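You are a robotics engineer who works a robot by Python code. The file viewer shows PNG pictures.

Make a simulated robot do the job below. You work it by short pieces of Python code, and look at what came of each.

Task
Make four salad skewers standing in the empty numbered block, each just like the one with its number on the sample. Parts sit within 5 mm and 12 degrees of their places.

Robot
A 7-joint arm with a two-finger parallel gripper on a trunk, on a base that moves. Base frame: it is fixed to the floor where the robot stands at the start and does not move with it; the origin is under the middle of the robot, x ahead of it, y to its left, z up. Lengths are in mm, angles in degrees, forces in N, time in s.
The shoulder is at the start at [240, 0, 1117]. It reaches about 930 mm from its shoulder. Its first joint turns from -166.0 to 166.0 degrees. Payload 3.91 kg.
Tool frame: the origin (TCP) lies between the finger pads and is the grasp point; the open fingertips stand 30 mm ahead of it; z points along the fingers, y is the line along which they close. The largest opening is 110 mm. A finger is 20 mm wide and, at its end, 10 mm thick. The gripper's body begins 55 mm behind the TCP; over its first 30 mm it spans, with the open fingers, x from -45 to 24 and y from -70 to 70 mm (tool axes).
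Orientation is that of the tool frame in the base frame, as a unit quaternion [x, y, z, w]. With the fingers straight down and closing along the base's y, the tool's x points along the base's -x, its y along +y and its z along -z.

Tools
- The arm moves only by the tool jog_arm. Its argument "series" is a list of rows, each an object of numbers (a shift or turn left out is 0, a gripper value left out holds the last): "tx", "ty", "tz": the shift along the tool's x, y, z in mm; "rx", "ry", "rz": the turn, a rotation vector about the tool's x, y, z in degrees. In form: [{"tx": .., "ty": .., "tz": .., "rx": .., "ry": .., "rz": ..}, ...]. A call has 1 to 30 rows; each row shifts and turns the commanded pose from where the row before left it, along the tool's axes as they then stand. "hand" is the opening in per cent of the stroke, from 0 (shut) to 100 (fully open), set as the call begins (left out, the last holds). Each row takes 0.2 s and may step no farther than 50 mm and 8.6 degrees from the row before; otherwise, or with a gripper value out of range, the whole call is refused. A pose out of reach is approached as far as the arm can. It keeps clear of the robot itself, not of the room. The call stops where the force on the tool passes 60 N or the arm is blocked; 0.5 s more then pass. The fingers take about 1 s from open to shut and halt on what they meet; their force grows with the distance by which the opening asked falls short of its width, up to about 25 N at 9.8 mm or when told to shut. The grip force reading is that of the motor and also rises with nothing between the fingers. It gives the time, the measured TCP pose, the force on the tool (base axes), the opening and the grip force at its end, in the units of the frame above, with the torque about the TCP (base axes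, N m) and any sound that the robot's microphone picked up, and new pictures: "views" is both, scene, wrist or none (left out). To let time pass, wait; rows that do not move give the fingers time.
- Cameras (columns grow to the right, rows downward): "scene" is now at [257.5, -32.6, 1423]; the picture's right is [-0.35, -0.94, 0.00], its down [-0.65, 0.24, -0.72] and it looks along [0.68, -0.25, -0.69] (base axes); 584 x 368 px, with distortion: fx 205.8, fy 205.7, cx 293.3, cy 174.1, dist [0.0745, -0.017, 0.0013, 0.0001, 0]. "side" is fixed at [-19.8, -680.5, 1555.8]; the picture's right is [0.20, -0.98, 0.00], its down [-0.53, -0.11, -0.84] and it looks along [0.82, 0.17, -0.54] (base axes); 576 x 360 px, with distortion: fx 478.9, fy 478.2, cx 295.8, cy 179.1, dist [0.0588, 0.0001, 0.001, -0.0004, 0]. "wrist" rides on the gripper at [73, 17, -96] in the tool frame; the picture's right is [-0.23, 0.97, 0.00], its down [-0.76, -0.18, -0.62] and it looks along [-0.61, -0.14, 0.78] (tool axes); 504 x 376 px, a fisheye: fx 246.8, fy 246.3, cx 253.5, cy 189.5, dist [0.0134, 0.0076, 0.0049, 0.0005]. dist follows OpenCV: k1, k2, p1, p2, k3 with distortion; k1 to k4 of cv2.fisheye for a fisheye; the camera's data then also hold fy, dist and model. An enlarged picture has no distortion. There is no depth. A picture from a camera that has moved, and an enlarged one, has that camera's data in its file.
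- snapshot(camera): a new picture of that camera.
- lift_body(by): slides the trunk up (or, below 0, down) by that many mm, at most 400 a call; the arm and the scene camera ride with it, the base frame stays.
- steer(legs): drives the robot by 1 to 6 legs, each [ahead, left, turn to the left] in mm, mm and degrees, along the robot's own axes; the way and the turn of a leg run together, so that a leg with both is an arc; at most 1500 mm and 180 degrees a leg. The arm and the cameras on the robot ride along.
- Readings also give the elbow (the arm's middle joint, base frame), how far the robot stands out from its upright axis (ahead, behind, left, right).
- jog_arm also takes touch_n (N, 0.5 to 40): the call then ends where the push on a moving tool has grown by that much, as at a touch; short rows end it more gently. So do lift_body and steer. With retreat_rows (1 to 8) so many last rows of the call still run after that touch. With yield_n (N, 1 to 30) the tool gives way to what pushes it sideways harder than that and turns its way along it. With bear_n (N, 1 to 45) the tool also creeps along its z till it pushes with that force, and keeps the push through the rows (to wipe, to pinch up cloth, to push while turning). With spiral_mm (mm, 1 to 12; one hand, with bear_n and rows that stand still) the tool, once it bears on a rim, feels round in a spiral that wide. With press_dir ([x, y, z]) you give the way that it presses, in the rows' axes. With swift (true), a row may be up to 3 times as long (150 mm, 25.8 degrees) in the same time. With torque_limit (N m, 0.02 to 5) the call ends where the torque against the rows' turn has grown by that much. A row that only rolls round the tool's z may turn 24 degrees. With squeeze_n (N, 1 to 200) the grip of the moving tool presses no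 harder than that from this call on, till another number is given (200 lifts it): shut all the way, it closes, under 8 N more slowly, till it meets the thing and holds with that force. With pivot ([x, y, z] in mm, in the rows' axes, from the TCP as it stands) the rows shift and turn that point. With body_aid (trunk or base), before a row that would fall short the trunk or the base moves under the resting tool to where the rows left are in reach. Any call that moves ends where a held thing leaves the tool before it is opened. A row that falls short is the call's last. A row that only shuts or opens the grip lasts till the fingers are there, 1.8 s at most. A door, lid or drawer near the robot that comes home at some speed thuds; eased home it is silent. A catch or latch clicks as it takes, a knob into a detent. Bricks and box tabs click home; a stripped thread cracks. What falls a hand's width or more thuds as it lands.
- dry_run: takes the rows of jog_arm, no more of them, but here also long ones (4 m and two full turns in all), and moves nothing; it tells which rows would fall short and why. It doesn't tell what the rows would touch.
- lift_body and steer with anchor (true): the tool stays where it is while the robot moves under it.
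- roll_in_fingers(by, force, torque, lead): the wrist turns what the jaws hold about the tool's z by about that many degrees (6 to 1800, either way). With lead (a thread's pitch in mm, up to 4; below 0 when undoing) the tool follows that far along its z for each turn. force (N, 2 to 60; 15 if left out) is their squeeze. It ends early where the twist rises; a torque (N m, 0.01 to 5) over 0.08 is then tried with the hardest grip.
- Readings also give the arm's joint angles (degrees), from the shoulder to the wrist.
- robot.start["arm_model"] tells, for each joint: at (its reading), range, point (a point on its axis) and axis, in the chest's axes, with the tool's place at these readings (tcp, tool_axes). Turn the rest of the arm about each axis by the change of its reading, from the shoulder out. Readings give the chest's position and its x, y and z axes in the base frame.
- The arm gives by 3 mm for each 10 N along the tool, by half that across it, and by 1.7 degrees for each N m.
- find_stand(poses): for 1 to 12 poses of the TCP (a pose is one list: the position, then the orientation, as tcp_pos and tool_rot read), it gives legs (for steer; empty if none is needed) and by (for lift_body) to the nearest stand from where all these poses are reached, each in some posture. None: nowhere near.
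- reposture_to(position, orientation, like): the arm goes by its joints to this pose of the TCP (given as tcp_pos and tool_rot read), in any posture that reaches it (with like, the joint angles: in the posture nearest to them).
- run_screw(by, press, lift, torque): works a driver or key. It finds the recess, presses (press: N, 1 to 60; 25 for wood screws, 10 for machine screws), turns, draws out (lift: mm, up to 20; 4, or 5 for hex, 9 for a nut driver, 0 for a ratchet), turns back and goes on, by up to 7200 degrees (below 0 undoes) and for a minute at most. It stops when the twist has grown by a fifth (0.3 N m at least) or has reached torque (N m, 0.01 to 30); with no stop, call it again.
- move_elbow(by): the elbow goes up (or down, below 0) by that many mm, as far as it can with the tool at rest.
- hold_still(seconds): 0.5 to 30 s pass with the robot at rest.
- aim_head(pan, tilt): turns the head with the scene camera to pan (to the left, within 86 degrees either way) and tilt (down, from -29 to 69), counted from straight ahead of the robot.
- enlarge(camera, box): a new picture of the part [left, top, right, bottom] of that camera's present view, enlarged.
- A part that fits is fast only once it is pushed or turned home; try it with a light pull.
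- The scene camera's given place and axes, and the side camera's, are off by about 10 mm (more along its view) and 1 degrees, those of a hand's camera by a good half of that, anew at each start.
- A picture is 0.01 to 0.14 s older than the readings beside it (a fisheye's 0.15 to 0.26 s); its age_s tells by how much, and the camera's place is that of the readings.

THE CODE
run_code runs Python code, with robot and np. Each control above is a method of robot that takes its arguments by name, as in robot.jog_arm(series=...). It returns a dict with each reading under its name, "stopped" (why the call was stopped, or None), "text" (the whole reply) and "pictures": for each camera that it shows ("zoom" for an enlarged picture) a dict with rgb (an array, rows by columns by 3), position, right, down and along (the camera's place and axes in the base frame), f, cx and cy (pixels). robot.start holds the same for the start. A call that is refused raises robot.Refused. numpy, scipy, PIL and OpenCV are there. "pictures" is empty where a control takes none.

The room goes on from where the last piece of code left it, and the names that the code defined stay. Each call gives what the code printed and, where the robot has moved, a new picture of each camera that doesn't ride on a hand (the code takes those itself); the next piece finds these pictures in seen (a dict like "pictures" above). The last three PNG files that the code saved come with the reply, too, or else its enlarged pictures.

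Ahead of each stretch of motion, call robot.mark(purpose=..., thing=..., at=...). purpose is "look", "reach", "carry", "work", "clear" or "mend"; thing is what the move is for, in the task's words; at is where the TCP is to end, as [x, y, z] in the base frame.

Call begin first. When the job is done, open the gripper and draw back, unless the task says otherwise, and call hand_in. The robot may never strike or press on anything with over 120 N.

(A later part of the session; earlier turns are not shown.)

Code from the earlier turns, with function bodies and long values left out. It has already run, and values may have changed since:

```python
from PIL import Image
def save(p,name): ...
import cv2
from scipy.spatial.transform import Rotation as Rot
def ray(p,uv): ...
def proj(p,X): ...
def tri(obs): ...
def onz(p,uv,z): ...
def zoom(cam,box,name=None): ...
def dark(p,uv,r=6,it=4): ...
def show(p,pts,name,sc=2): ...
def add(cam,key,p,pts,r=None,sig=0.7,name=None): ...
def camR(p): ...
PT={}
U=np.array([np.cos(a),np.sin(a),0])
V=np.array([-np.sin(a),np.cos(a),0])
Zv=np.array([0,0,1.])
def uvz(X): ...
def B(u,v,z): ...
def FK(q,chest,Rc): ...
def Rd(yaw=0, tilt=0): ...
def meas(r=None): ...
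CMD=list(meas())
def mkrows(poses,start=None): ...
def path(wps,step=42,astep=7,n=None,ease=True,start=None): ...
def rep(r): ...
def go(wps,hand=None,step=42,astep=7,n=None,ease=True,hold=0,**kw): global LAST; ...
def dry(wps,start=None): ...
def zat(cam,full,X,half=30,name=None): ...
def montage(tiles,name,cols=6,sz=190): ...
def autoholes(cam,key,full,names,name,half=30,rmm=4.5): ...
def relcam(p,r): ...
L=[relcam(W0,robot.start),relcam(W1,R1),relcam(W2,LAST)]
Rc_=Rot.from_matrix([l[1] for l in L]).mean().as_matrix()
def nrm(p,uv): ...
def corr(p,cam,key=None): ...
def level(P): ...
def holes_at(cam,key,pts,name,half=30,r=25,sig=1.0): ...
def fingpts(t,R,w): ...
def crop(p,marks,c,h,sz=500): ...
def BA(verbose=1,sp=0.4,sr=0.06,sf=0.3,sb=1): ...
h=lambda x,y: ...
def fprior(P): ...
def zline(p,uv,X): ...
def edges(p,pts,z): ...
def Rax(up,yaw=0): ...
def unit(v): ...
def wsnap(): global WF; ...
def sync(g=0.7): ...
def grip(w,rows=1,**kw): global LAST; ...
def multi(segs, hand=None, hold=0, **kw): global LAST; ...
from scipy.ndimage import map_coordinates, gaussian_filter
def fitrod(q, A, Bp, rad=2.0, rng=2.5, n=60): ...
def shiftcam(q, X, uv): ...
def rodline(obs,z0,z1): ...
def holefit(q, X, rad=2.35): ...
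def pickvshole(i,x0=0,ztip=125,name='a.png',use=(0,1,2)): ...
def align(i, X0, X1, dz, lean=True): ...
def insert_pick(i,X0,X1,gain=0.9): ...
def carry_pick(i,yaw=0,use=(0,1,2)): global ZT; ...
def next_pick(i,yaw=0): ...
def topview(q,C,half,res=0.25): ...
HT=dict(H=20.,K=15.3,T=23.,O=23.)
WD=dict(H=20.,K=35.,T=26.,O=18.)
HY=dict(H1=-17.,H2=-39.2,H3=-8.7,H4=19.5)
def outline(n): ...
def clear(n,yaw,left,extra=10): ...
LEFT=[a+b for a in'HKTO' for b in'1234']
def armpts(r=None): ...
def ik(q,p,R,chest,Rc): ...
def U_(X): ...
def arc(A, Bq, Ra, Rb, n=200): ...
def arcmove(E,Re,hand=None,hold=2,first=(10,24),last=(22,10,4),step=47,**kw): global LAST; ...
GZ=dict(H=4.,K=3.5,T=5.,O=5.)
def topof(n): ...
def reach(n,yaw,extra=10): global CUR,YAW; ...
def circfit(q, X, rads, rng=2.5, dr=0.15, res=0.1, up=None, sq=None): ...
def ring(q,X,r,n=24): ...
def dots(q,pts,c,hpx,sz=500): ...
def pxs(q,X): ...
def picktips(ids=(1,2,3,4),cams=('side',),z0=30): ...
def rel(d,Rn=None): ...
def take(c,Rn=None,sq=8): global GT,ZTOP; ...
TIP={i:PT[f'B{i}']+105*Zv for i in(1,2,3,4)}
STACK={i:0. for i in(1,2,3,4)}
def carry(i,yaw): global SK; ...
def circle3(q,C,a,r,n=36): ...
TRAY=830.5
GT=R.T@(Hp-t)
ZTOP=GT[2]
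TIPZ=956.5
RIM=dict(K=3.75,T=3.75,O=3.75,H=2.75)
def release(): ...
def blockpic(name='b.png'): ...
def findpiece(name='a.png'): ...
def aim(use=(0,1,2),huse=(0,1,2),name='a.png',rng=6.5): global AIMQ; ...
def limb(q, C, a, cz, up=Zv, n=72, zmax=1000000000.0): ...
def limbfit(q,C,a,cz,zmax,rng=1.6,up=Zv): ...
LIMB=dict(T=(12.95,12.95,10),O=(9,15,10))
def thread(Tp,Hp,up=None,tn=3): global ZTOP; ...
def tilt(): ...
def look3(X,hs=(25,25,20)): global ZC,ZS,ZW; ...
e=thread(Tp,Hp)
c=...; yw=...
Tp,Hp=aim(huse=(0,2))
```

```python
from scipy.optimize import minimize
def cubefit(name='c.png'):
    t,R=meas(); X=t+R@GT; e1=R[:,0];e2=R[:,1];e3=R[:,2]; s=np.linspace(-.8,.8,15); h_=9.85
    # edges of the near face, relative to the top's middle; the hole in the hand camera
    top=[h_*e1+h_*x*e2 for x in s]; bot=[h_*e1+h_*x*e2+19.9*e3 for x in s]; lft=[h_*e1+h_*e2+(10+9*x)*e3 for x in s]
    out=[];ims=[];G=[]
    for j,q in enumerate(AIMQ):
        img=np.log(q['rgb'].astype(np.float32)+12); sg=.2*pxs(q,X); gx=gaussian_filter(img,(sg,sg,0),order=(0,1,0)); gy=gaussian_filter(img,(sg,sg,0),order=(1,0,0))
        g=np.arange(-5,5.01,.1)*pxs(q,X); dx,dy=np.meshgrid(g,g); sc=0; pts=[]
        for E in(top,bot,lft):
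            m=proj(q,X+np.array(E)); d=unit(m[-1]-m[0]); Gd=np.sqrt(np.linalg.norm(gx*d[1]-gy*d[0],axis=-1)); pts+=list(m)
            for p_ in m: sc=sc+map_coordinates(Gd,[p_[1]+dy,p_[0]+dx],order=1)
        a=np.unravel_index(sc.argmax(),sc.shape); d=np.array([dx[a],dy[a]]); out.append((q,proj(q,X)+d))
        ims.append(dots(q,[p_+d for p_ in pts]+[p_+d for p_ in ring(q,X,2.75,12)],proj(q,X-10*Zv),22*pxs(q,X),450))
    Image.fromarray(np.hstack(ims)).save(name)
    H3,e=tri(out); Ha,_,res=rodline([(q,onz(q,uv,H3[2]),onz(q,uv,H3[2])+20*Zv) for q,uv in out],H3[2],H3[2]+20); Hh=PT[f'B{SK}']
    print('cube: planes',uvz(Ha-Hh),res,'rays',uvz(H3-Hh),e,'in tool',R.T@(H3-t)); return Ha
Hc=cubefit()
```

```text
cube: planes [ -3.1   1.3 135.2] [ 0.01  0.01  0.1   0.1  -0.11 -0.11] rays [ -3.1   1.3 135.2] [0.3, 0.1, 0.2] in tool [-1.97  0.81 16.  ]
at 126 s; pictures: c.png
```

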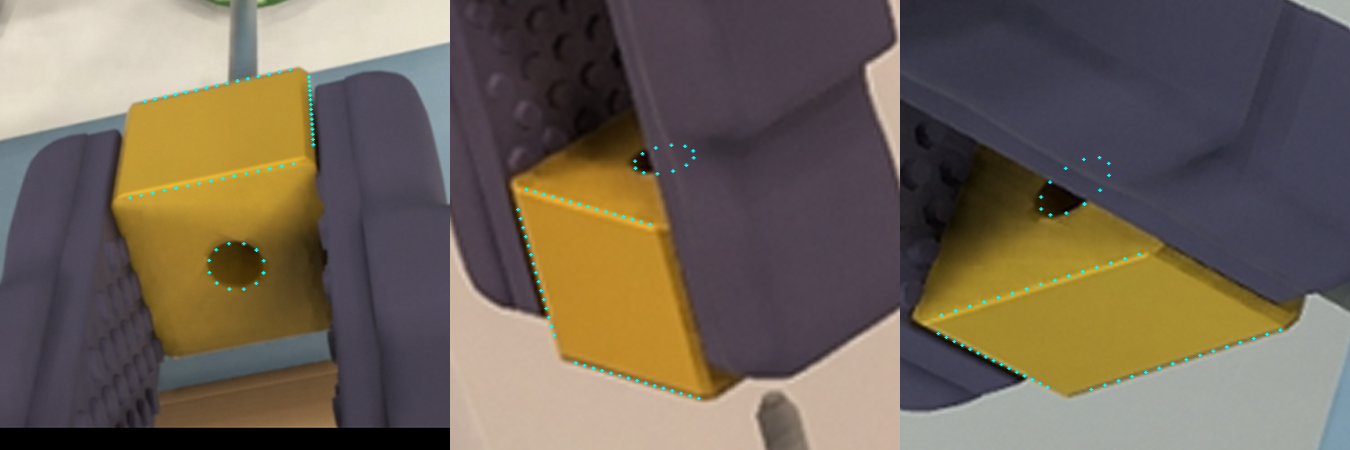

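```python
e=thread(Tp,Hc)
if e<4:
    release(); blockpic()
    reach('O4',5,extra=9); c,yw=findpiece()
```

```text
t 130.2 uvz [794.7 149.8 906.9] meas-cmd [-0.1  2.3  1.7] [0.   0.   0.19] F [-0.1, -0.3, 0.1] w 19.5 6.8 stop None q [-97.6, 87.6, 89.7, 116.6, 92.1, 91.4, 162.2]
   > joints allow a turn about the tool's z of: [10.0, -330.0]
piece over its place by 3.8 end off by -0.6
t 131.0 uvz [795.3 149.8 906.4] meas-cmd [0.5 2.3 1.2] [0.   0.   0.19] F [0.2, 0.1, -1.0] w 29.7 0.1 stop None q [-97.6, 87.6, 89.7, 116.6, 92.0, 91.4, 162.2]
   > mean force: [0.14, -0.16, -0.01]
   > joints allow a turn about the tool's z of: [10.0, -330.0]
t 135.9 uvz [ 892.2 -477.4  893. ] meas-cmd [0.6 1.2 0. ] [-0.12 -0.11  0.09] F [0.4, -0.3, -0.4] w 26.8 0.0 stop None q [-5.2, 97.6, 100.5, 90.0, 82.3, 79.7, 91.6]
   > mean force: [-0.25, -0.04, 0.2]
   > joints allow a turn about the tool's z of: [80.0, -270.0]
arm [array([ 815., -130., 1158.]), array([ 863., -240., 1142.]), array([ 891., -479., 1098.])]
O4 at [ 894.2 -477.9  854.5] vs map [2.6 0.7 0. ] vs hand [  2.   -0.5 -38.5] 3.65 0.386
at 136 s; pictures: scene, side, b.png, a.png
```

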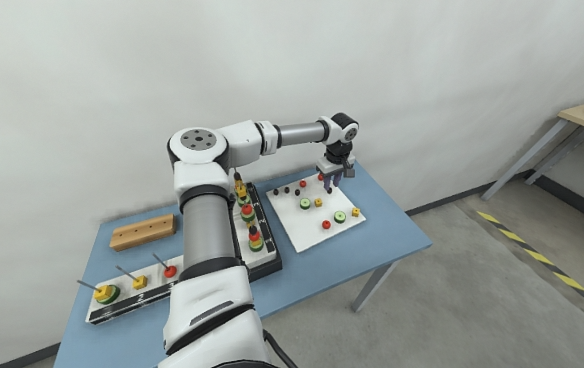

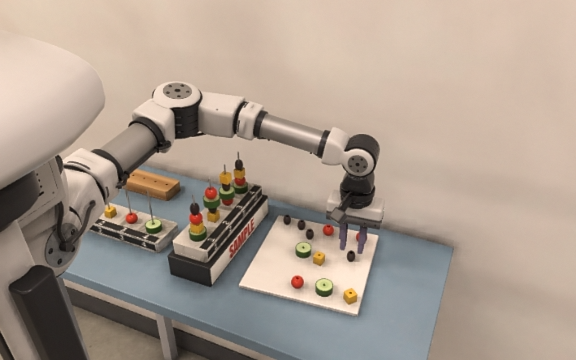

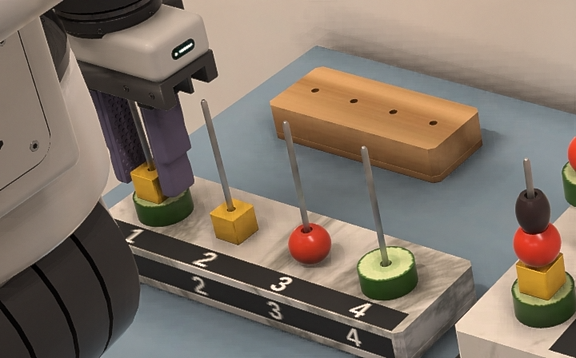

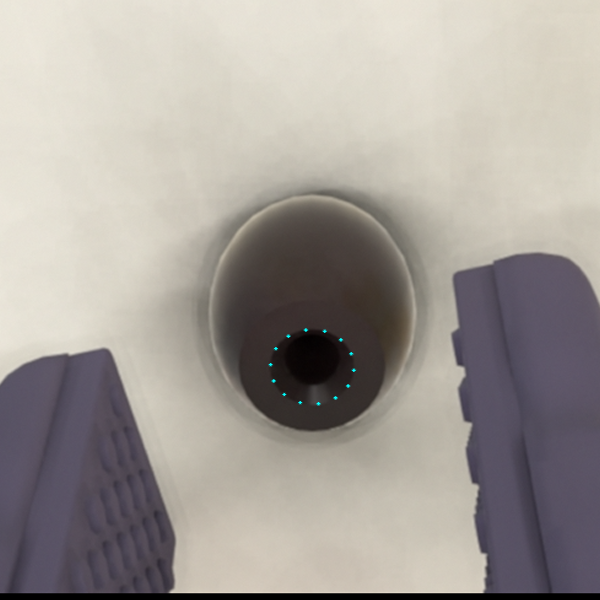

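```python
Tc0=np.mean([L[0][0],L[1][0]],0)
def toolof(p):
    R=camR(p)@Rc_.T; return p['position']-R@Tc0,R
print('pose from picture - reading',uvz(toolof(WF)[0]-meas()[0]))
q=corr(zat('wrist',WF,topof(CUR)-8*Zv,42),'wrist'); res=[]
for a in(8.8,9,9.25,9.5):
    for cz in(14,15,16,17):
        uv,s,m=limbfit(q,c-12*Zv,a,cz,11); res.append((round(s,3),a,cz,uvz(onz(q,uv,c[2]-12)-c)))
res.sort(key=lambda x:-x[0]); print(res[:4]); LIMB['O']=(res[0][1],res[0][2],11)
take(c)
carry(2,12)
Tp,Hp=aim(huse=(0,2)); up=tilt(); print('pose from picture - reading',uvz(toolof(WF)[0]-meas()[0]))
```

```text
pose from picture - reading [ 1.  -0.6  0.5]
[(np.float64(0.399), 9, 16, array([  0.4,   0. , -12. ])), (np.float64(0.397), 9, 15, array([  0.8,  -0.1, -12. ])), (np.float64(0.392), 9.25, 14, array([  0.9,  -0.1, -12. ])), (np.float64(0.384), 9.25, 15, array([  0.5,  -0.1, -12. ]))]
t 137.4 uvz [ 893.2 -479.3  865.4] meas-cmd [-0.4 -0.2 -0.1] [-0.12 -0.11  0.09] F [-0.3, -0.3, -0.6] w 26.8 0.0 stop None q [-4.6, 95.5, 102.4, 89.2, 84.2, 77.9, 91.7]
   > joints allow a turn about the tool's z of: [80.0, -280.0]
t 138.5 uvz [ 893.1 -479.   865.4] meas-cmd [-0.5  0.1 -0.1] [-0.23 -0.1   0.09] F [0.1, 0.3, 0.0] w 18.8 6.1 stop None q [-4.6, 95.5, 102.4, 89.3, 84.2, 77.9, 91.7]
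   > mean force: [0.05, 0.16, -0.06]
   > joints allow a turn about the tool's z of: [80.0, -280.0]
top in tool [-1.15  0.97 10.91]
t 142.8 uvz [ 800.7   85.5 1003.5] meas-cmd [1.9 1.  1.1] [ 0.12 -0.23 -0.02] F [-0.1, 0.0, 0.5] w 18.8 6.7 stop None q [-93.6, 97.5, 79.9, 121.5, 78.4, 94.4, 139.3]
   > mean force: [-0.28, 0.13, 0.01]
   > joints allow a turn about the tool's z of: [30.0, -140.0]
0 rod 26 101 [0.8 3.2] 5.3 hole [ 0.61  0.83 10.9 ] 0.224
1 rod 26 101 [1.4  4.75] 6.3
2 rod 26 101 [1.5  4.85] 6.9 hole [ 0.77 -0.36 10.9 ] 0.329
rod foot [-0.4 -0.   0. ] tip [  0.2   1.3 105.3] [-0.01 -0.01 -0.06 -0.06  0.07  0.07]
hole by planes [  5.4  -0.6 141.4] [-0. -0.  0.  0.] by rays [  5.3  -0.6 139.6] [0.1, 0.1] in tool [-0.66  0.51 12.7 ]
wrist only [  4.   -0.6 141.4] => hole-tip [ 5.2 -1.9 36.1]
lean u,v deg [8.6 5.1] 0.33
pose from picture - reading [-1.8  0.4  0.2]
at 143 s; pictures: scene, side, a.png, c.png
```

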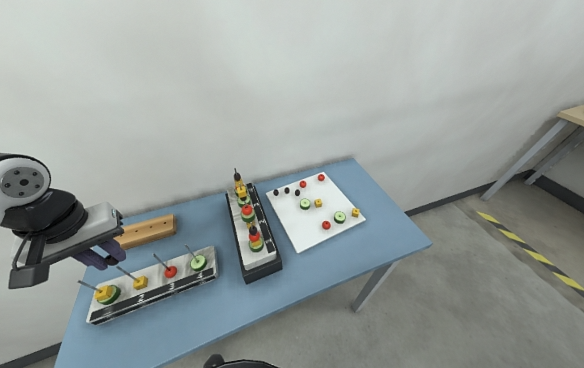

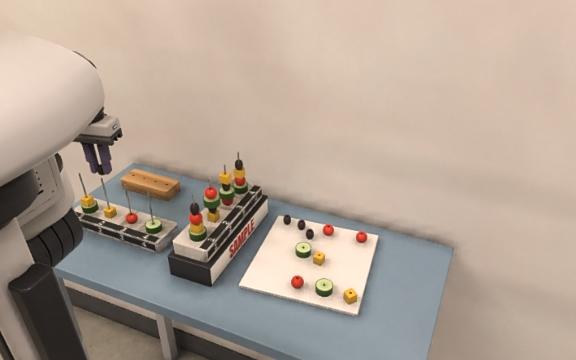

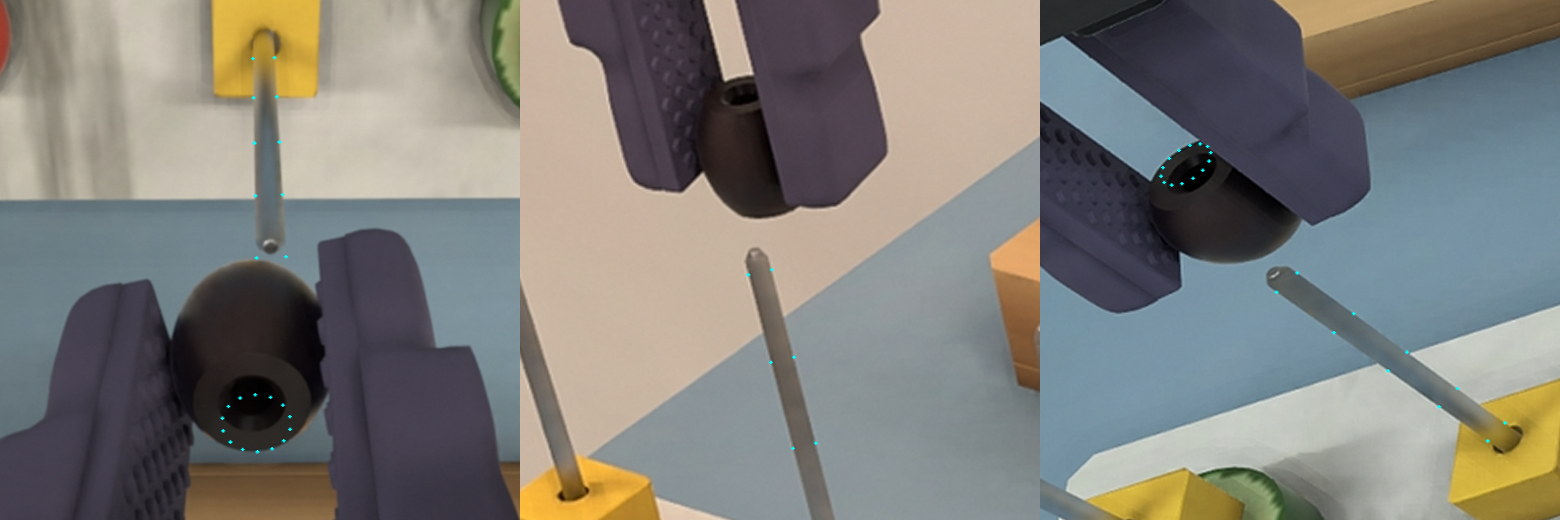

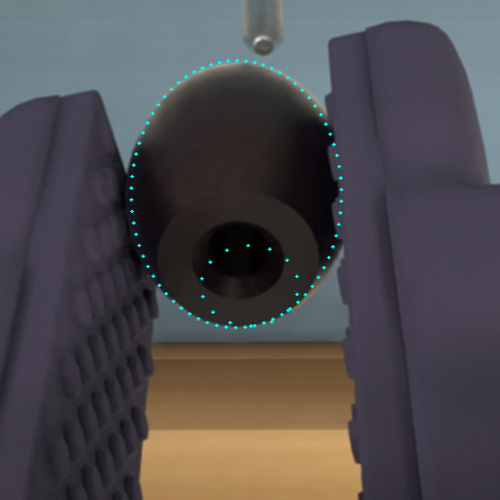

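```python
FLAT=dict(T=7.35,O=6.3)
def rimfit(q,X,k,rng=4.5,res=0.1,dr=0.2):
    rr=RIM[k]; ro=FLAT.get(k); rmax=(ro or rr)+rng+1; g=np.arange(-rmax,rmax+res/2,res); P=X+g[:,None,None]*U+g[None,:,None]*V
    m=proj(q,P.reshape(-1,3)).reshape(len(g),len(g),2).astype(np.float32)
    im=cv2.remap(q['rgb'].astype(np.float32),m[...,0],m[...,1],cv2.INTER_CUBIC,borderMode=cv2.BORDER_REPLICATE); im=np.log(np.maximum(im[...,1 if k=='K' else 0],0)+12)
    gu=gaussian_filter(im,dr/res,order=(1,0)); gv=gaussian_filter(im,dr/res,order=(0,1)); n=int(round(rng/res)); sc=0
    for a in np.linspace(0,2*np.pi,72,endpoint=False):
        d=np.array([np.cos(a),np.sin(a)]); G=gu*d[0]+gv*d[1]; G=np.clip(G,-.08,.08)
        for r,Gd in[(rr,np.sign(G)*np.sqrt(abs(G)))]+([(ro,.7*np.sqrt(abs(G)))] if ro else []):
            i,j=[int(round((r*x-g[0])/res)) for x in d]; sc=sc+Gd[i-n:i+n+1,j-n:j+n+1]
    i,j=np.unravel_index(sc.argmax(),sc.shape); return X+(i-n)*res*U+(j-n)*res*V,rr,round(float(sc.max()/72),3)
def aim(use=(0,1,2),huse=(0,1,2),name='a.png',rng=6.5):
    global AIMQ,HS
    i=SK;k=CUR[0];Hh=PT[f'B{i}']; t,R=meas(); X=t+R@GT
    qs_=look3((X+Hh+Zv*(STACK[i]+35))/2,hs=(48,28,26)); AIMQ=qs_; rods=[];ims=[];hs=[]
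    for j,q in enumerate(qs_):
        zb=X[2]-HT[k]*(.62 if k in'TO' else 1); r=WD[k]/2*(1.2 if k=='H' else 1)+3
        v=q['position']-X; hid=r*(q['position'][2]-zb)/(np.linalg.norm(v[:2])-r)
        ztop=min(98 if j else 92,zb-hid-Hh[2]); z0=STACK[i]+6; ln=lambda z:Hh+(TIP[i]-Hh)*z/105
        pts=[];msg=[j]
        if j in use:
            A,Bp,sc,c=fitrod(q,ln(z0),ln(max(ztop,z0+8)),rng=rng); rods.append((q,A,Bp)); nn=unit(np.cross(Bp-A,A-q['position']))
            pts+=[proj(q,A+(Bp-A)*s+sg*2*nn) for s in np.linspace(0,1,5) for sg in(1,-1)]; msg+=['rod',round(z0),round(ztop),np.round(c,2),round(sc,1)]
        if j in huse:
            c_,r_,s_=rimfit(q,X,k); hs.append((j,q,c_)); pts+=ring(q,c_,r_,14); msg+=['hole',(R.T@(c_-t)).round(2),s_]
        print(*msg)
        ims.append(dots(q,pts,proj(q,X*.66+ln(z0)*.34),(52-STACK[i]*.3)*pxs(q,X)*(0.62 if j==0 else 1),520))
    Image.fromarray(np.hstack(ims)).save(name); HS=hs
    X0,X1,res=rodline(rods,Hh[2],TIPZ); print('rod foot',uvz(X0-Hh),'tip',uvz(X1-Hh),res)
    if len(hs)>1:
        Ha,_,res=rodline([(q,c_,c_+Zv*20) for j,q,c_ in hs],X[2],X[2]+20); H3,e=tri([(q,proj(q,c_)) for j,q,c_ in hs])
        print('hole by planes',uvz(Ha-Hh),res,'by rays',uvz(H3-Hh),e,'in tool',R.T@(H3-t))
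    else: Ha=H3=hs[0][2]
    print('wrist only',uvz(hs[0][2]-Hh),'=> hole-tip',uvz(Ha-X1))
    return X1,np.array([Ha[0],Ha[1],H3[2]])
def tilt(Hp):
    k=CUR[0]; q=corr(zat('wrist',WF,Hp-8*Zv,42),'wrist')
    c_,r_,s_=rimfit(q,Hp,k); a,cz,zm=LIMB[k]
    uv,s,m=max([limbfit(q,c_-HT[k]/2*Zv,a*f,cz*f,zm) for f in(1,1.01,1.02)],key=lambda x:x[1])
    C=q['position']+ray(q,uv)*(c_[2]-HT[k]/2-q['position'][2])/ray(q,uv)[2]
    a=unit(c_-C); print('lean u,v deg',np.degrees(U_(a)[:2]).round(1),round(s,2))
    Image.fromarray(dots(q,list(m)+ring(q,c_,r_,14),proj(q,Hp-8*Zv),20*pxs(q,Hp),500)).save('c.png'); return a
for i in TIP: TIP[i]=PT[f'B{i}']+105.2*Zv
LIMB['O']=(9.1,15.8,11)
Tp,Hp=aim(huse=(0,1,2)); up=tilt(Hp)
```

```text
0 rod 26 92 [0.3 1.1] 5.9 hole [ 3.24  0.98 10.89] 0.413
1 rod 26 98 [0.35 0.65] 6.3 hole [ 0.33  5.06 10.89] 0.149
2 rod 26 98 [0.5  0.85] 6.9 hole [ 3.38 -1.14 10.89] 0.378
rod foot [-0.4 -0.   0. ] tip [  0.2   1.3 105.3] [-0.01 -0.01 -0.07 -0.04  0.08  0.05]
hole by planes [  1.   -1.3 141.4] [ 0.3   0.3   1.57  1.57 -1.78 -1.78] by rays [  0.   -1.9 143.6] [0.9, 1.6, 2.4] in tool [4.73 0.39 8.68]
wrist only [  1.4  -1.  141.4] => hole-tip [ 0.9 -2.5 36.1]
lean u,v deg [-8.7  2.2] 0.31
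at 143 s; pictures: a.png, c.png
```

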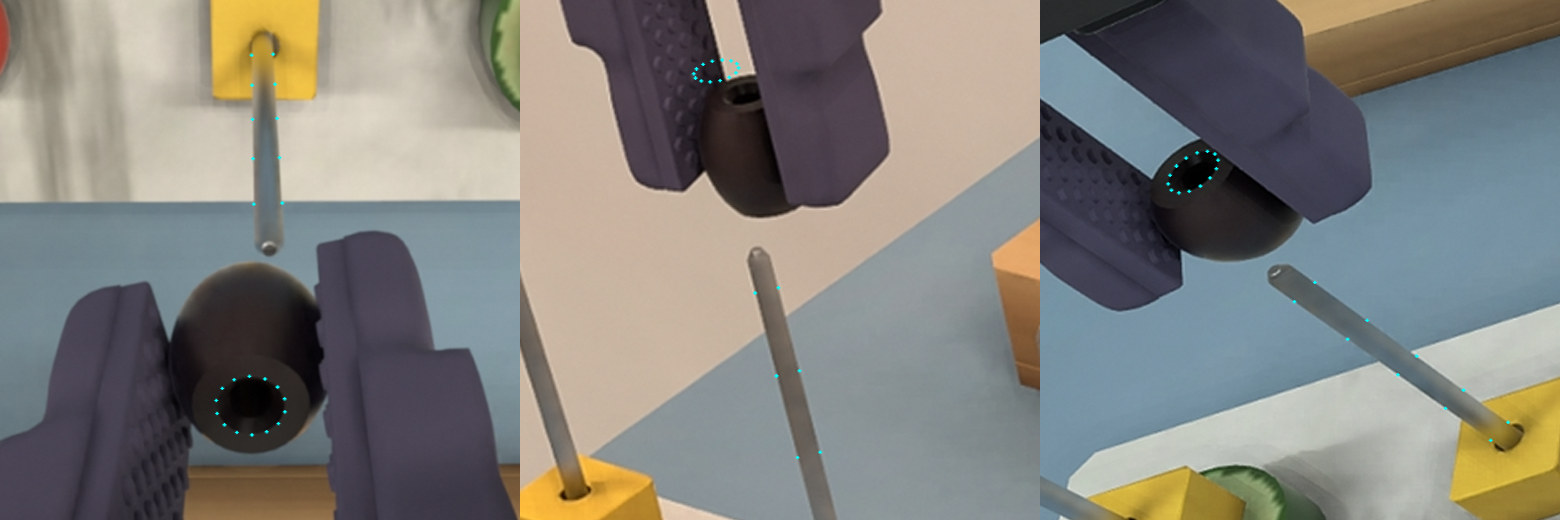

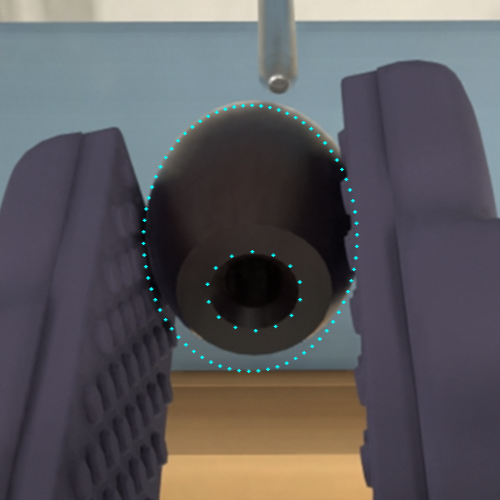

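```python
WD['O']=19.5
Tp,Hp=aim(huse=(0,2))
e=thread(Tp,Hp)
if e<4:
    release(); blockpic()
    reach('K4',5,extra=9); c,yw=findpiece('c.png')
```

```text
0 rod 26 92 [0.25 1.1 ] 5.8 hole [ 3.24  0.98 10.89] 0.414
1 rod 26 98 [0.35 0.65] 6.3
2 rod 26 98 [0.5  0.85] 6.9 hole [ 3.38 -1.14 10.89] 0.377
rod foot [-0.5 -0.1  0. ] tip [  0.2   1.3 105.3] [-0.01 -0.01 -0.07 -0.04  0.08  0.05]
hole by planes [  4.   -1.1 141.4] [ 0.  0. -0.  0.] by rays [  3.7  -1.1 138.2] [0.2, 0.2] in tool [ 0.95  0.34 14.1 ]
wrist only [  1.4  -1.  141.4] => hole-tip [ 3.8 -2.4 36.1]
t 147.5 uvz [795.   87.4 911.3] meas-cmd [0.2 1.8 1.6] [ 0.12 -0.23 -0.02] F [0.5, 0.3, 0.2] w 18.8 6.9 stop None q [-94.4, 91.4, 91.3, 123.9, 89.6, 87.9, 138.8]
   > joints allow a turn about the tool's z of: [30.0, -310.0]
piece over its place by 2.0 end off by 0.5
t 148.3 uvz [794.9  87.4 911.4] meas-cmd [0.  1.8 1.7] [ 0.12 -0.23 -0.02] F [0.4, 0.3, -0.2] w 28.7 0.1 stop None q [-94.4, 91.4, 91.3, 123.9, 89.6, 87.9, 138.8]
   > mean force: [0.03, -0.03, 0.14]
   > joints allow a turn about the tool's z of: [30.0, -310.0]
t 152.9 uvz [ 784.2 -454.8  892.4] meas-cmd [ 0.1  0.2 -0.6] [-0.11  0.01 -0.14] F [-0.1, -0.7, -0.1] w 44.6 0.0 stop None q [-10.1, 98.8, 98.8, 111.7, 84.9, 78.8, 74.5]
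   > mean force: [0.26, -0.16, -0.15]
   > joints allow a turn about the tool's z of: [90.0, -250.0]
arm [array([ 813., -100., 1165.]), array([ 827., -218., 1146.]), array([ 784., -454., 1098.])]
K4 at [ 786.6 -454.8  846.5] vs map [2.4 0.2 0. ] vs hand [  2.3  -0.  -45.9] 17.9 0.442
at 153 s; pictures: scene, side, a.png, b.png, c.png
```

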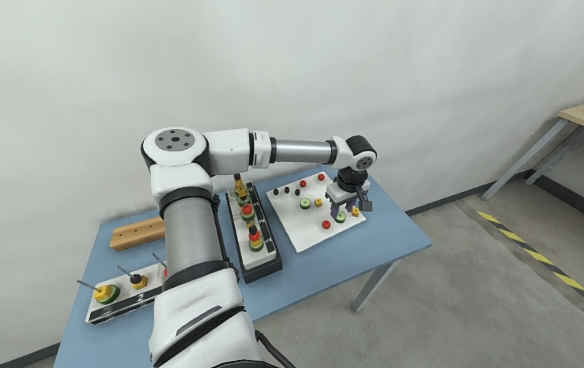

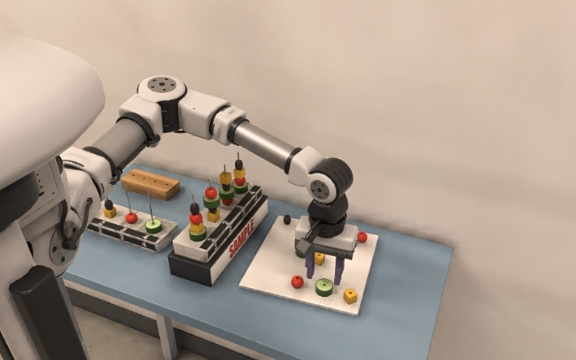

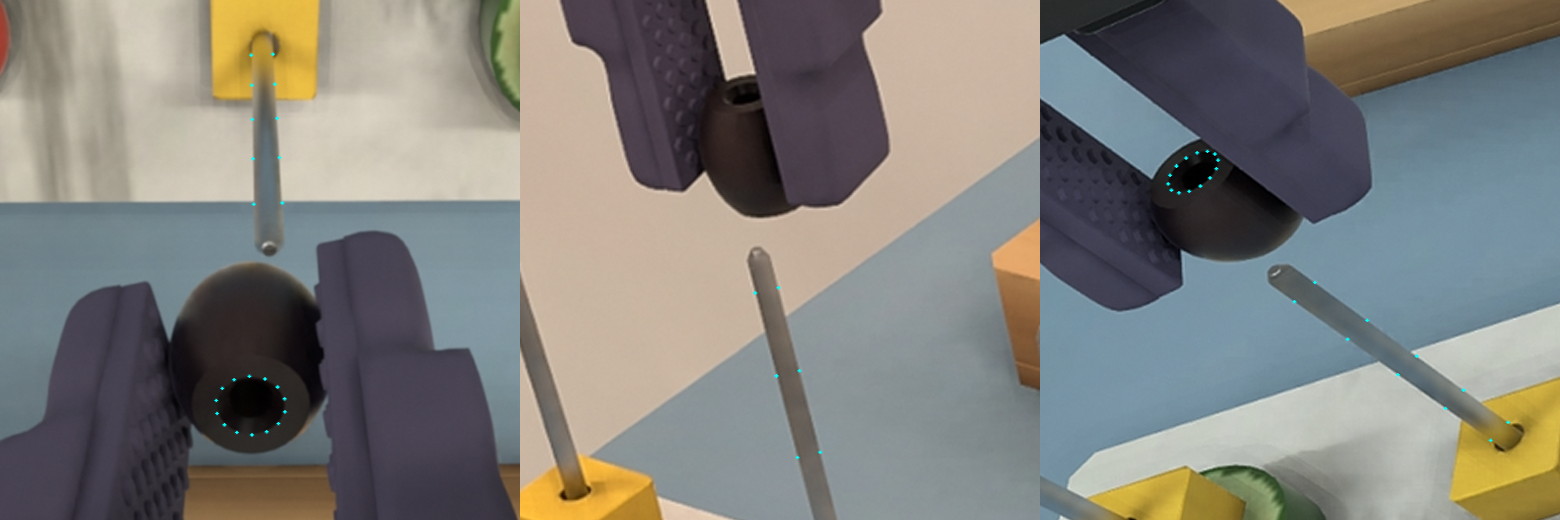

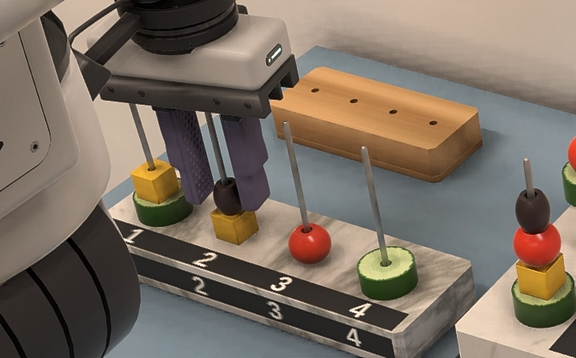

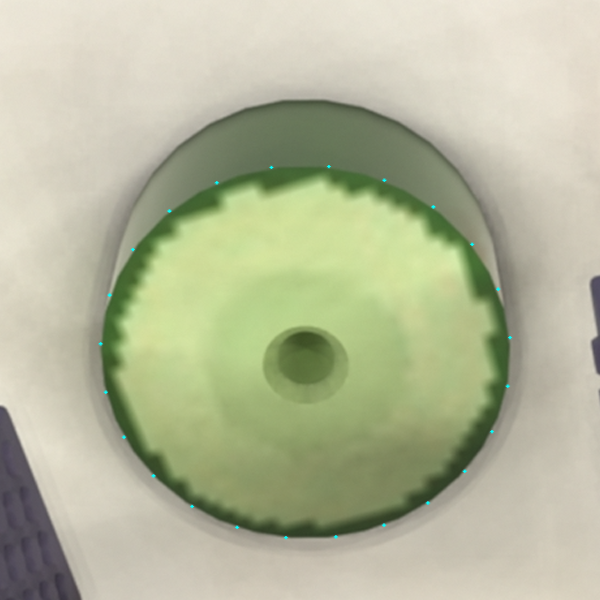

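```python
def take(c,Rn=None,sq=8,hand=None):
    global GT,ZTOP
    t,R=toolof(WF); k=CUR[0]; d=np.array([c[0],c[1],TRAY+GZ[k]+30])-t
    multi([([rel(d*[1,1,.4],Rn)],dict(n=2 if hand is None else 3,ease=False)),([rel(d,Rn)],dict(n=3))],hand=hand)
    grip(0,squeeze_n=sq)
    GT=np.array([0,0.3,GZ[k]+30-HT[k]+.7]); ZTOP=GT[2]; LEFT.remove(CUR)
take(c)
carry(3,3)
Tp,Hp=aim(huse=(0,1,2))
```

```text
t 154.1 uvz [ 787.  -454.4  862.2] meas-cmd [ 1.3  2.4 -0.9] [-0.11  0.01 -0.14] F [0.2, 0.8, -0.4] w 44.6 0.1 stop None q [-9.1, 96.5, 101.9, 110.7, 87.9, 76.8, 74.3]
   > joints allow a turn about the tool's z of: [90.0, -250.0]
t 155.3 uvz [ 787.  -454.4  862.3] meas-cmd [ 1.3  2.4 -0.8] [-0.11  0.01 -0.14] F [0.7, 0.5, 1.3] w 35.6 6.1 stop None q [-9.1, 96.5, 101.9, 110.7, 87.9, 76.8, 74.3]
   > mean force: [0.08, 0.29, 0.3]
   > joints allow a turn about the tool's z of: [90.0, -250.0]
t 159.4 uvz [ 794.5   27.1 1002.7] meas-cmd [-0.   2.4  1. ] [ 0.1  -0.24 -0.08] F [0.6, -0.6, -0.6] w 35.3 6.4 stop None q [-88.7, 94.8, 77.2, 127.4, 78.4, 97.0, 137.2]
   > mean force: [-0.04, 0.21, -0.44]
   > joints allow a turn about the tool's z of: [30.0, -160.0]
0 rod 28 64 [-0.75 -0.65] 4.7 hole [ 0.78 -1.16 18.2 ] 0.202
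1 rod 28 98 [-0.7  -1.65] 5.3 hole [-1.18 -0.06 18.21] 0.231
2 rod 28 91 [-0.3  -0.95] 5.6 hole [-1.39  0.03 18.21] 0.229
rod foot [-0.7 -0.8  0. ] tip [  1.5  -0.7 105.2] [-0.02 -0.12 -0.25 -0.21  0.27  0.27]
hole by planes [ -0.2   1.2 133.2] [-0.05 -0.05 -0.17 -0.17  0.2   0.2 ] by rays [ -0.3   1.4 134.4] [0.9, 0.4, 0.8] in tool [ 0.43 -1.03 17.  ]
wrist only [ -0.7   1.2 133.2] => hole-tip [-1.7  1.8 28. ]
at 159 s; pictures: scene, side, a.png
```

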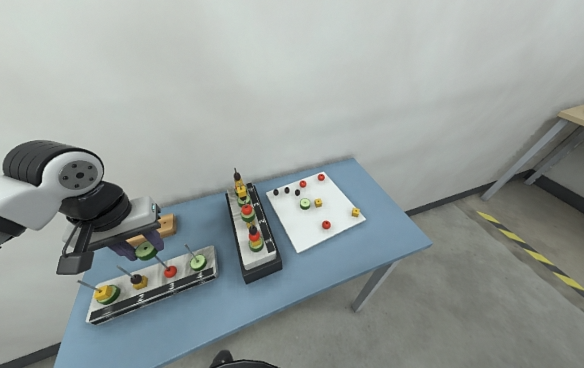

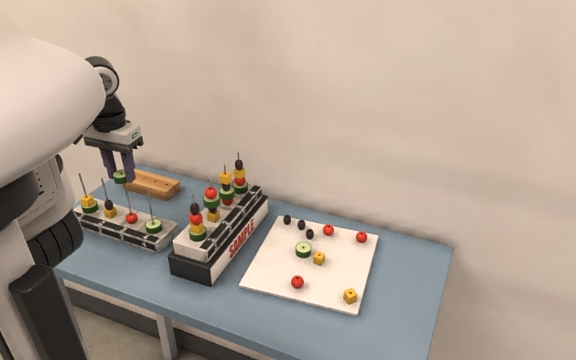

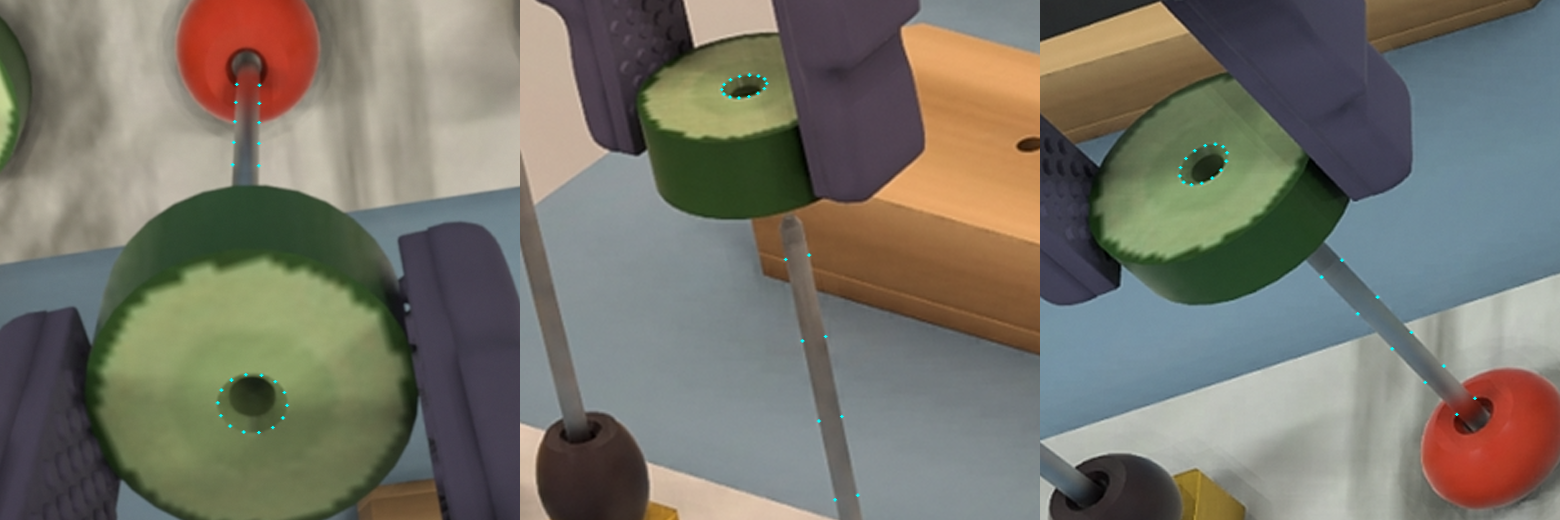

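```python
def findpiece(name='c.png'):
    n=CUR;k=n[0]; X=topof(n); q=corr(zat('wrist',wsnap(),X-8*Zv,42),'wrist'); t,R=toolof(WF); yaw=None
    if k=='K': c,r_,s=circfit(q,X,[17.6,17.7,17.8,17.9,18],rng=4); pts=ring(q,c,r_)
    elif k=='H':
        c,r_,s=rimfit(q,X,k)
        o=[(circfit(q,c,[9.8,9.9,10],rng=.5,sq=a),a) for a in HY[n]+np.arange(-3,3.1,1)]; (c2,r2,s2),yaw=max(o,key=lambda x:x[0][2]); print('square',uvz(c2-c),r2,yaw)
        a=np.radians(yaw); e1=np.cos(a)*U+np.sin(a)*V; e2=np.cross(Zv,e1); pts=ring(q,c,r_,12)+[proj(q,c2+r2*(x*e1+y*e2)) for x in(-1,0,1) for y in(-1,0,1)]
    else: c,r_,s=rimfit(q,X,k); pts=ring(q,c,r_,14)
    print(n,'at',uvz(c),'vs map',uvz(c-X),'vs hand',uvz(c-t),r_,s)
    Image.fromarray(dots(q,pts,proj(q,X-8*Zv),26*pxs(q,X),450)).save(name)
    return c,yaw
BIAS=B(1.0,-0.7,0)
e=thread(Tp,Hp)
if e<4:
    release(); blockpic()
    reach('T1',3,extra=19); c,yw=findpiece('c.png')
```

```text
t 164.0 uvz [794.8  24.5 907.4] meas-cmd [0.1 1.  0.5] [ 0.1  -0.24 -0.08] F [0.0, -0.2, 0.4] w 35.3 6.1 stop None q [-89.1, 88.8, 90.2, 129.6, 91.2, 90.4, 136.5]
   > joints allow a turn about the tool's z of: [30.0, -310.0]
piece over its place by 1.1 end off by -0.4
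t 164.8 uvz [794.8  24.5 907.4] meas-cmd [0.1 1.  0.5] [ 0.1  -0.24 -0.08] F [0.2, 0.7, -0.2] w 45.4 0.0 stop None q [-89.1, 88.8, 90.2, 129.6, 91.2, 90.4, 136.5]
   > mean force: [0.12, -0.05, -0.15]
   > joints allow a turn about the tool's z of: [30.0, -310.0]
t 168.9 uvz [ 774.2 -401.4  892.3] meas-cmd [-0.6 -0.2 -0.7] [ 0.1  -0.24 -0.08] F [-0.5, -0.1, -0.5] w 45.4 0.0 stop None q [-18.6, 99.2, 98.4, 120.6, 86.5, 78.2, 76.1]
   > mean force: [-0.05, -0.07, -0.45]
   > joints allow a turn about the tool's z of: [90.0, -250.0]
arm [array([ 806.,  -47., 1169.]), array([ 819., -165., 1148.]), array([ 774., -400., 1098.])]
T1 at [ 776.4 -400.3  852.5] vs map [2.6 0.1 0. ] vs hand [  1.8  -0.1 -40.2] 3.75 0.239
at 169 s; pictures: scene, side, b.png, c.png
```

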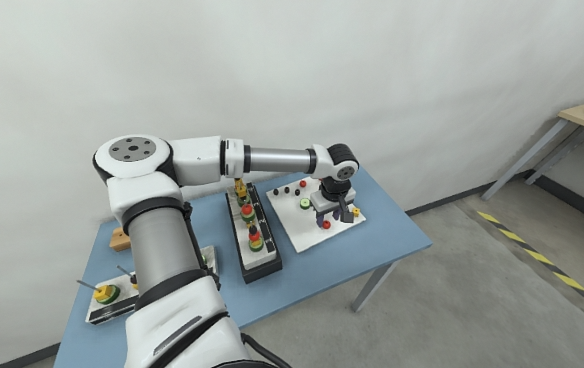

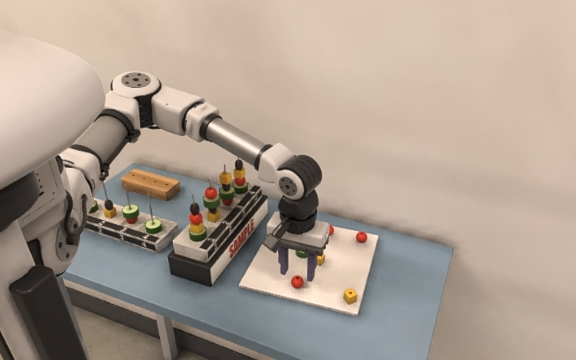

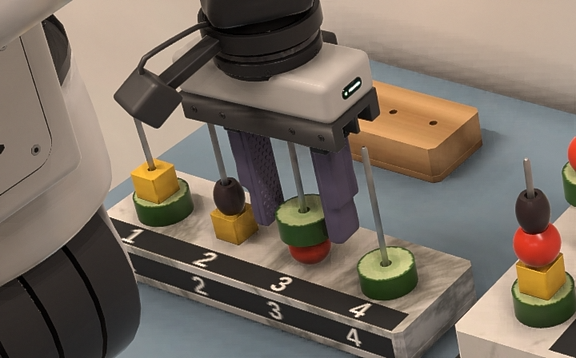

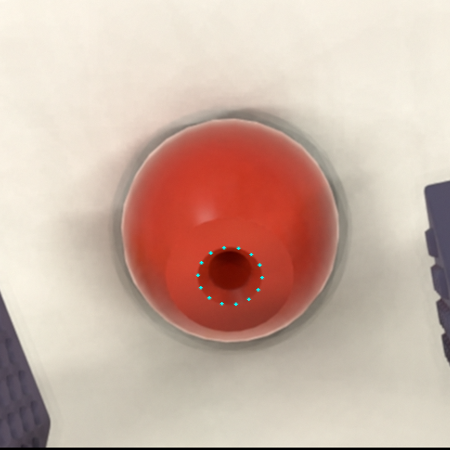

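```python
take(c,hand=34)
carry(4,5)
Tp,Hp=aim(huse=(0,2)); up=tilt(Hp)
```

```text
t 170.6 uvz [ 777.6 -399.8  865.1] meas-cmd [ 1.1  1.5 -0.7] [ 0.1  -0.24 -0.08] F [0.3, -0.8, 1.3] w 34.3 0.1 stop None q [-18.1, 97.2, 101.6, 119.9, 89.7, 76.4, 76.0]
   > joints allow a turn about the tool's z of: [90.0, -250.0]
t 172.1 uvz [ 777.5 -399.9  865. ] meas-cmd [ 1.   1.3 -0.8] [ 0.1  -0.24 -0.08] F [0.0, 0.2, -0.9] w 25.2 7.5 stop None q [-18.0, 97.2, 101.6, 119.8, 89.7, 76.4, 76.0]
   > mean force: [0.03, 0.17, 0.0]
   > joints allow a turn about the tool's z of: [90.0, -250.0]
t 175.6 uvz [ 795.3  -37.  1004.7] meas-cmd [2.1 0.4 1.5] [-0.13 -0.34  0.09] F [-0.1, 0.4, -0.3] w 25.2 7.2 stop None q [-82.0, 98.1, 77.4, 131.3, 76.0, 94.0, 124.5]
   > mean force: [-0.04, 0.04, 0.04]
   > joints allow a turn about the tool's z of: [50.0, -120.0]
0 rod 22 91 [0.8  0.65] 4.6 hole [ 0.75  0.87 13.7 ] 0.306
1 rod 22 98 [0.1 0.1] 5.1
2 rod 22 98 [0.35 0.3 ] 5.8 hole [ 1.04  1.09 13.7 ] 0.353
rod foot [0.7 0.7 0. ] tip [  0.5   0.5 105.2] [ 0.01  0.    0.01  0.01 -0.02 -0.01]
hole by planes [  0.8   1.3 139.7] [ 0.  0. -0. -0.] by rays [  0.9   1.3 140.1] [0.1, 0.1] in tool [ 1.19  0.95 13.3 ]
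wrist only [  1.4   1.2 139.7] => hole-tip [ 0.4  0.8 34.5]
lean u,v deg [3.5 1.3] 0.34
at 176 s; pictures: scene, side, a.png, c.png
```

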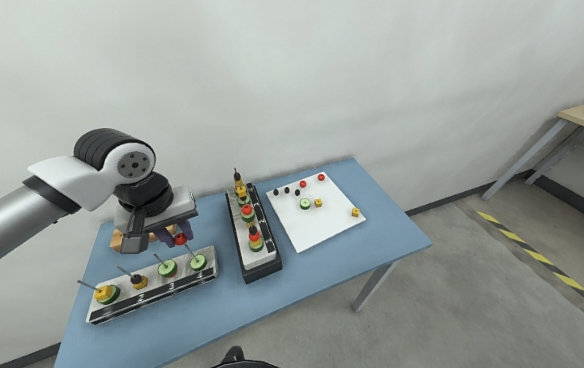

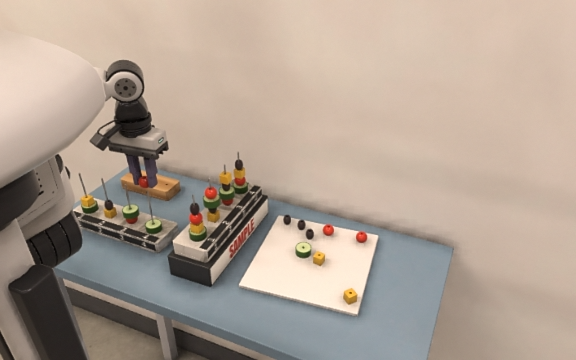

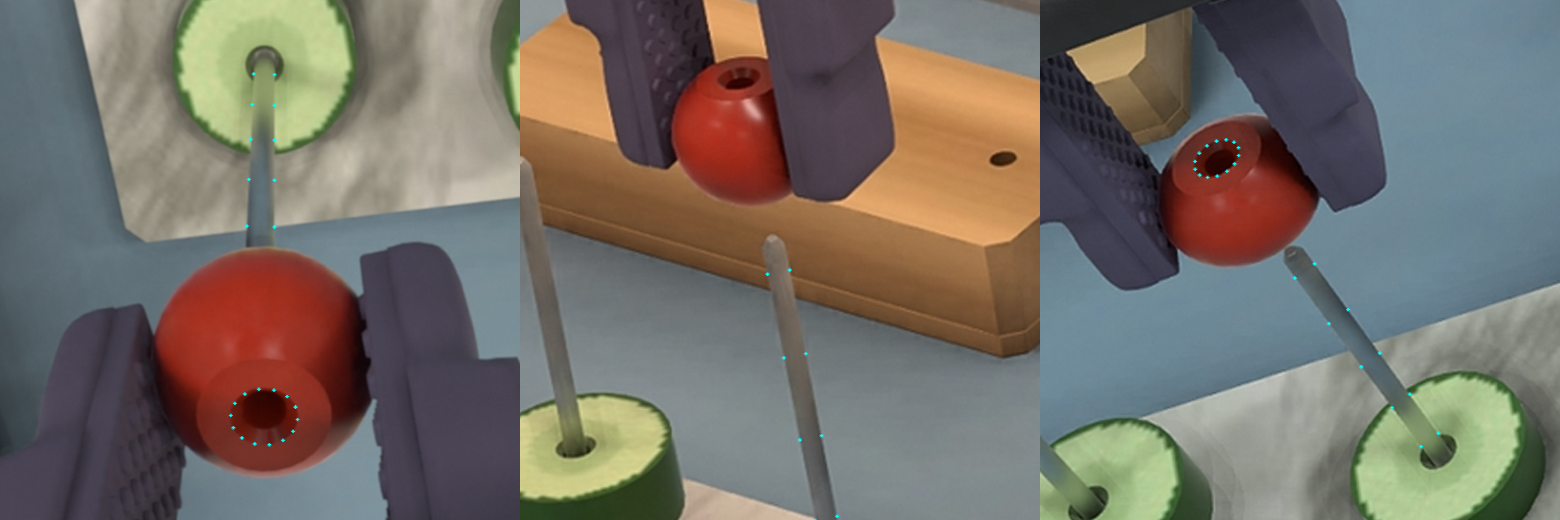

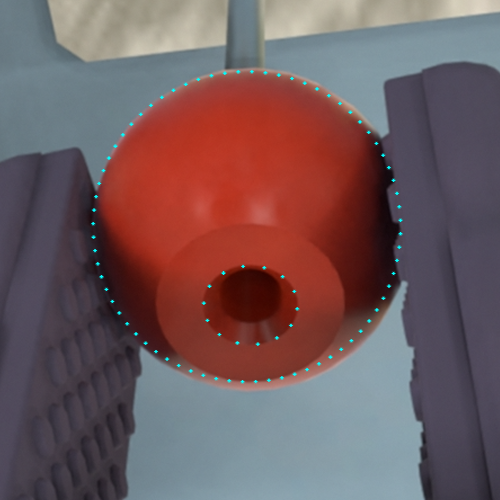

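```python
e=thread(Tp,Hp)
if e<4:
    release(); blockpic()
    reach('T3',-8,extra=9); c,yw=findpiece('c.png')
```

```text
t 180.2 uvz [792.1 -38.1 905.7] meas-cmd [-0.3  0.5 -0.3] [-0.13 -0.34  0.09] F [0.1, 0.5, -0.1] w 25.2 7.6 stop None q [-81.8, 92.0, 91.8, 134.0, 90.1, 87.3, 123.1]
   > joints allow a turn about the tool's z of: [40.0, -290.0]
piece over its place by 3.1 end off by -1.8
t 181.0 uvz [791.8 -38.4 905.6] meas-cmd [-0.6  0.3 -0.4] [-0.13 -0.34  0.09] F [0.3, 0.2, 0.2] w 35.1 0.1 stop None q [-81.8, 92.0, 91.8, 134.0, 90.1, 87.3, 123.1]
   > mean force: [0.24, 0.14, -0.17]
   > joints allow a turn about the tool's z of: [40.0, -290.0]
t 185.1 uvz [ 957.7 -404.7  893.5] meas-cmd [-0.7 -0.   0.5] [-0.15 -0.21 -0.1 ] F [0.1, -0.7, -0.7] w 35.1 0.0 stop None q [-13.9, 94.9, 98.1, 86.6, 84.7, 82.3, 116.0]
   > mean force: [-0.56, -0.09, -0.13]
   > joints allow a turn about the tool's z of: [50.0, -300.0]
arm [array([ 813.,  -77., 1144.]), array([ 882., -174., 1131.]), array([ 958., -405., 1098.])]
T3 at [ 959.1 -402.8  852.5] vs map [1.7 1.1 0. ] vs hand [  0.7   0.4 -41.2] 3.75 0.221
at 185 s; pictures: scene, side, b.png, c.png
```

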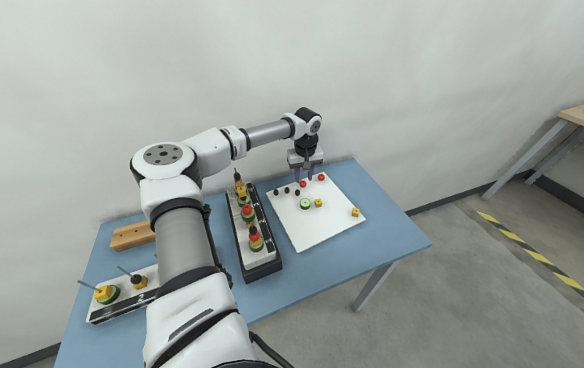

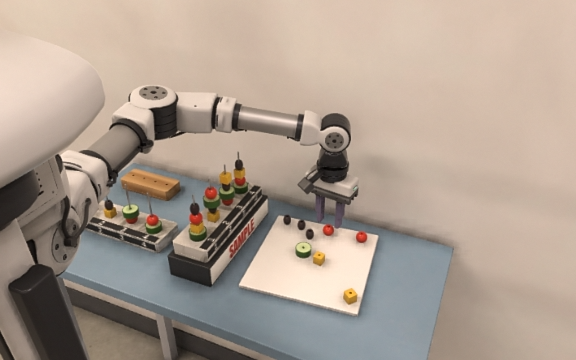

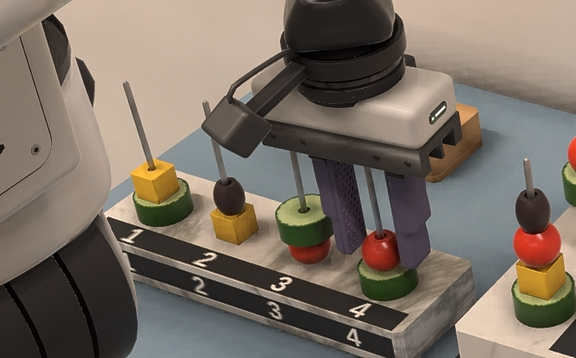

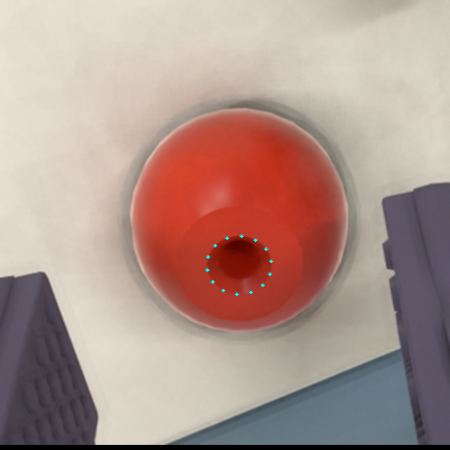

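```python
take(c)
carry(1,10)
Tp,Hp=aim(huse=(0,2)); up=tilt(Hp)
```

```text
t 186.6 uvz [ 958.1 -403.9  864.2] meas-cmd [-1.   0.3 -0.6] [-0.26 -0.19  0.01] F [0.0, 0.5, -0.1] w 35.1 0.1 stop None q [-13.6, 92.8, 100.0, 86.3, 86.6, 80.3, 115.9]
   > joints allow a turn about the tool's z of: [50.0, -290.0]
t 187.7 uvz [ 958.1 -403.8  864.2] meas-cmd [-1.1  0.4 -0.6] [-0.26 -0.19  0.01] F [-0.2, -0.8, -0.5] w 26.0 6.4 stop None q [-13.7, 92.9, 100.0, 86.3, 86.6, 80.3, 115.9]
   > mean force: [-0.12, -0.1, 0.1]
   > joints allow a turn about the tool's z of: [50.0, -290.0]
t 192.2 uvz [ 796.1  149.8 1005.3] meas-cmd [-1.4  1.   2.3] [-0.11  0.    0.16] F [0.2, 0.4, 0.6] w 26.1 7.1 stop None q [-96.6, 94.6, 78.7, 114.5, 81.1, 98.4, 151.3]
   > mean force: [-0.19, -0.05, -0.1]
   > joints allow a turn about the tool's z of: [20.0, -200.0]
0 rod 42 91 [0.65 0.85] 6.3 hole [-1.32 -0.84 13.7 ] 0.34
1 rod 42 98 [1.3 2.8] 7.7
2 rod 42 98 [1.2  2.65] 6.6 hole [-2.54 -0.24 13.7 ] 0.355
rod foot [0.2 0.5 0. ] tip [ -2.9   1.1 105.4] [ 0.    0.    0.05  0.06 -0.05 -0.06]
hole by planes [  0.4   0.4 140.5] [0. 0. 0. 0.] by rays [  0.    0.5 141.3] [0.4, 0.4] in tool [-1.32 -0.8  12.9 ]
wrist only [  0.    0.4 140.5] => hole-tip [ 3.3 -0.7 35.1]
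lean u,v deg [0.1 0.8] 0.35
at 192 s; pictures: scene, side, a.png, c.png
```

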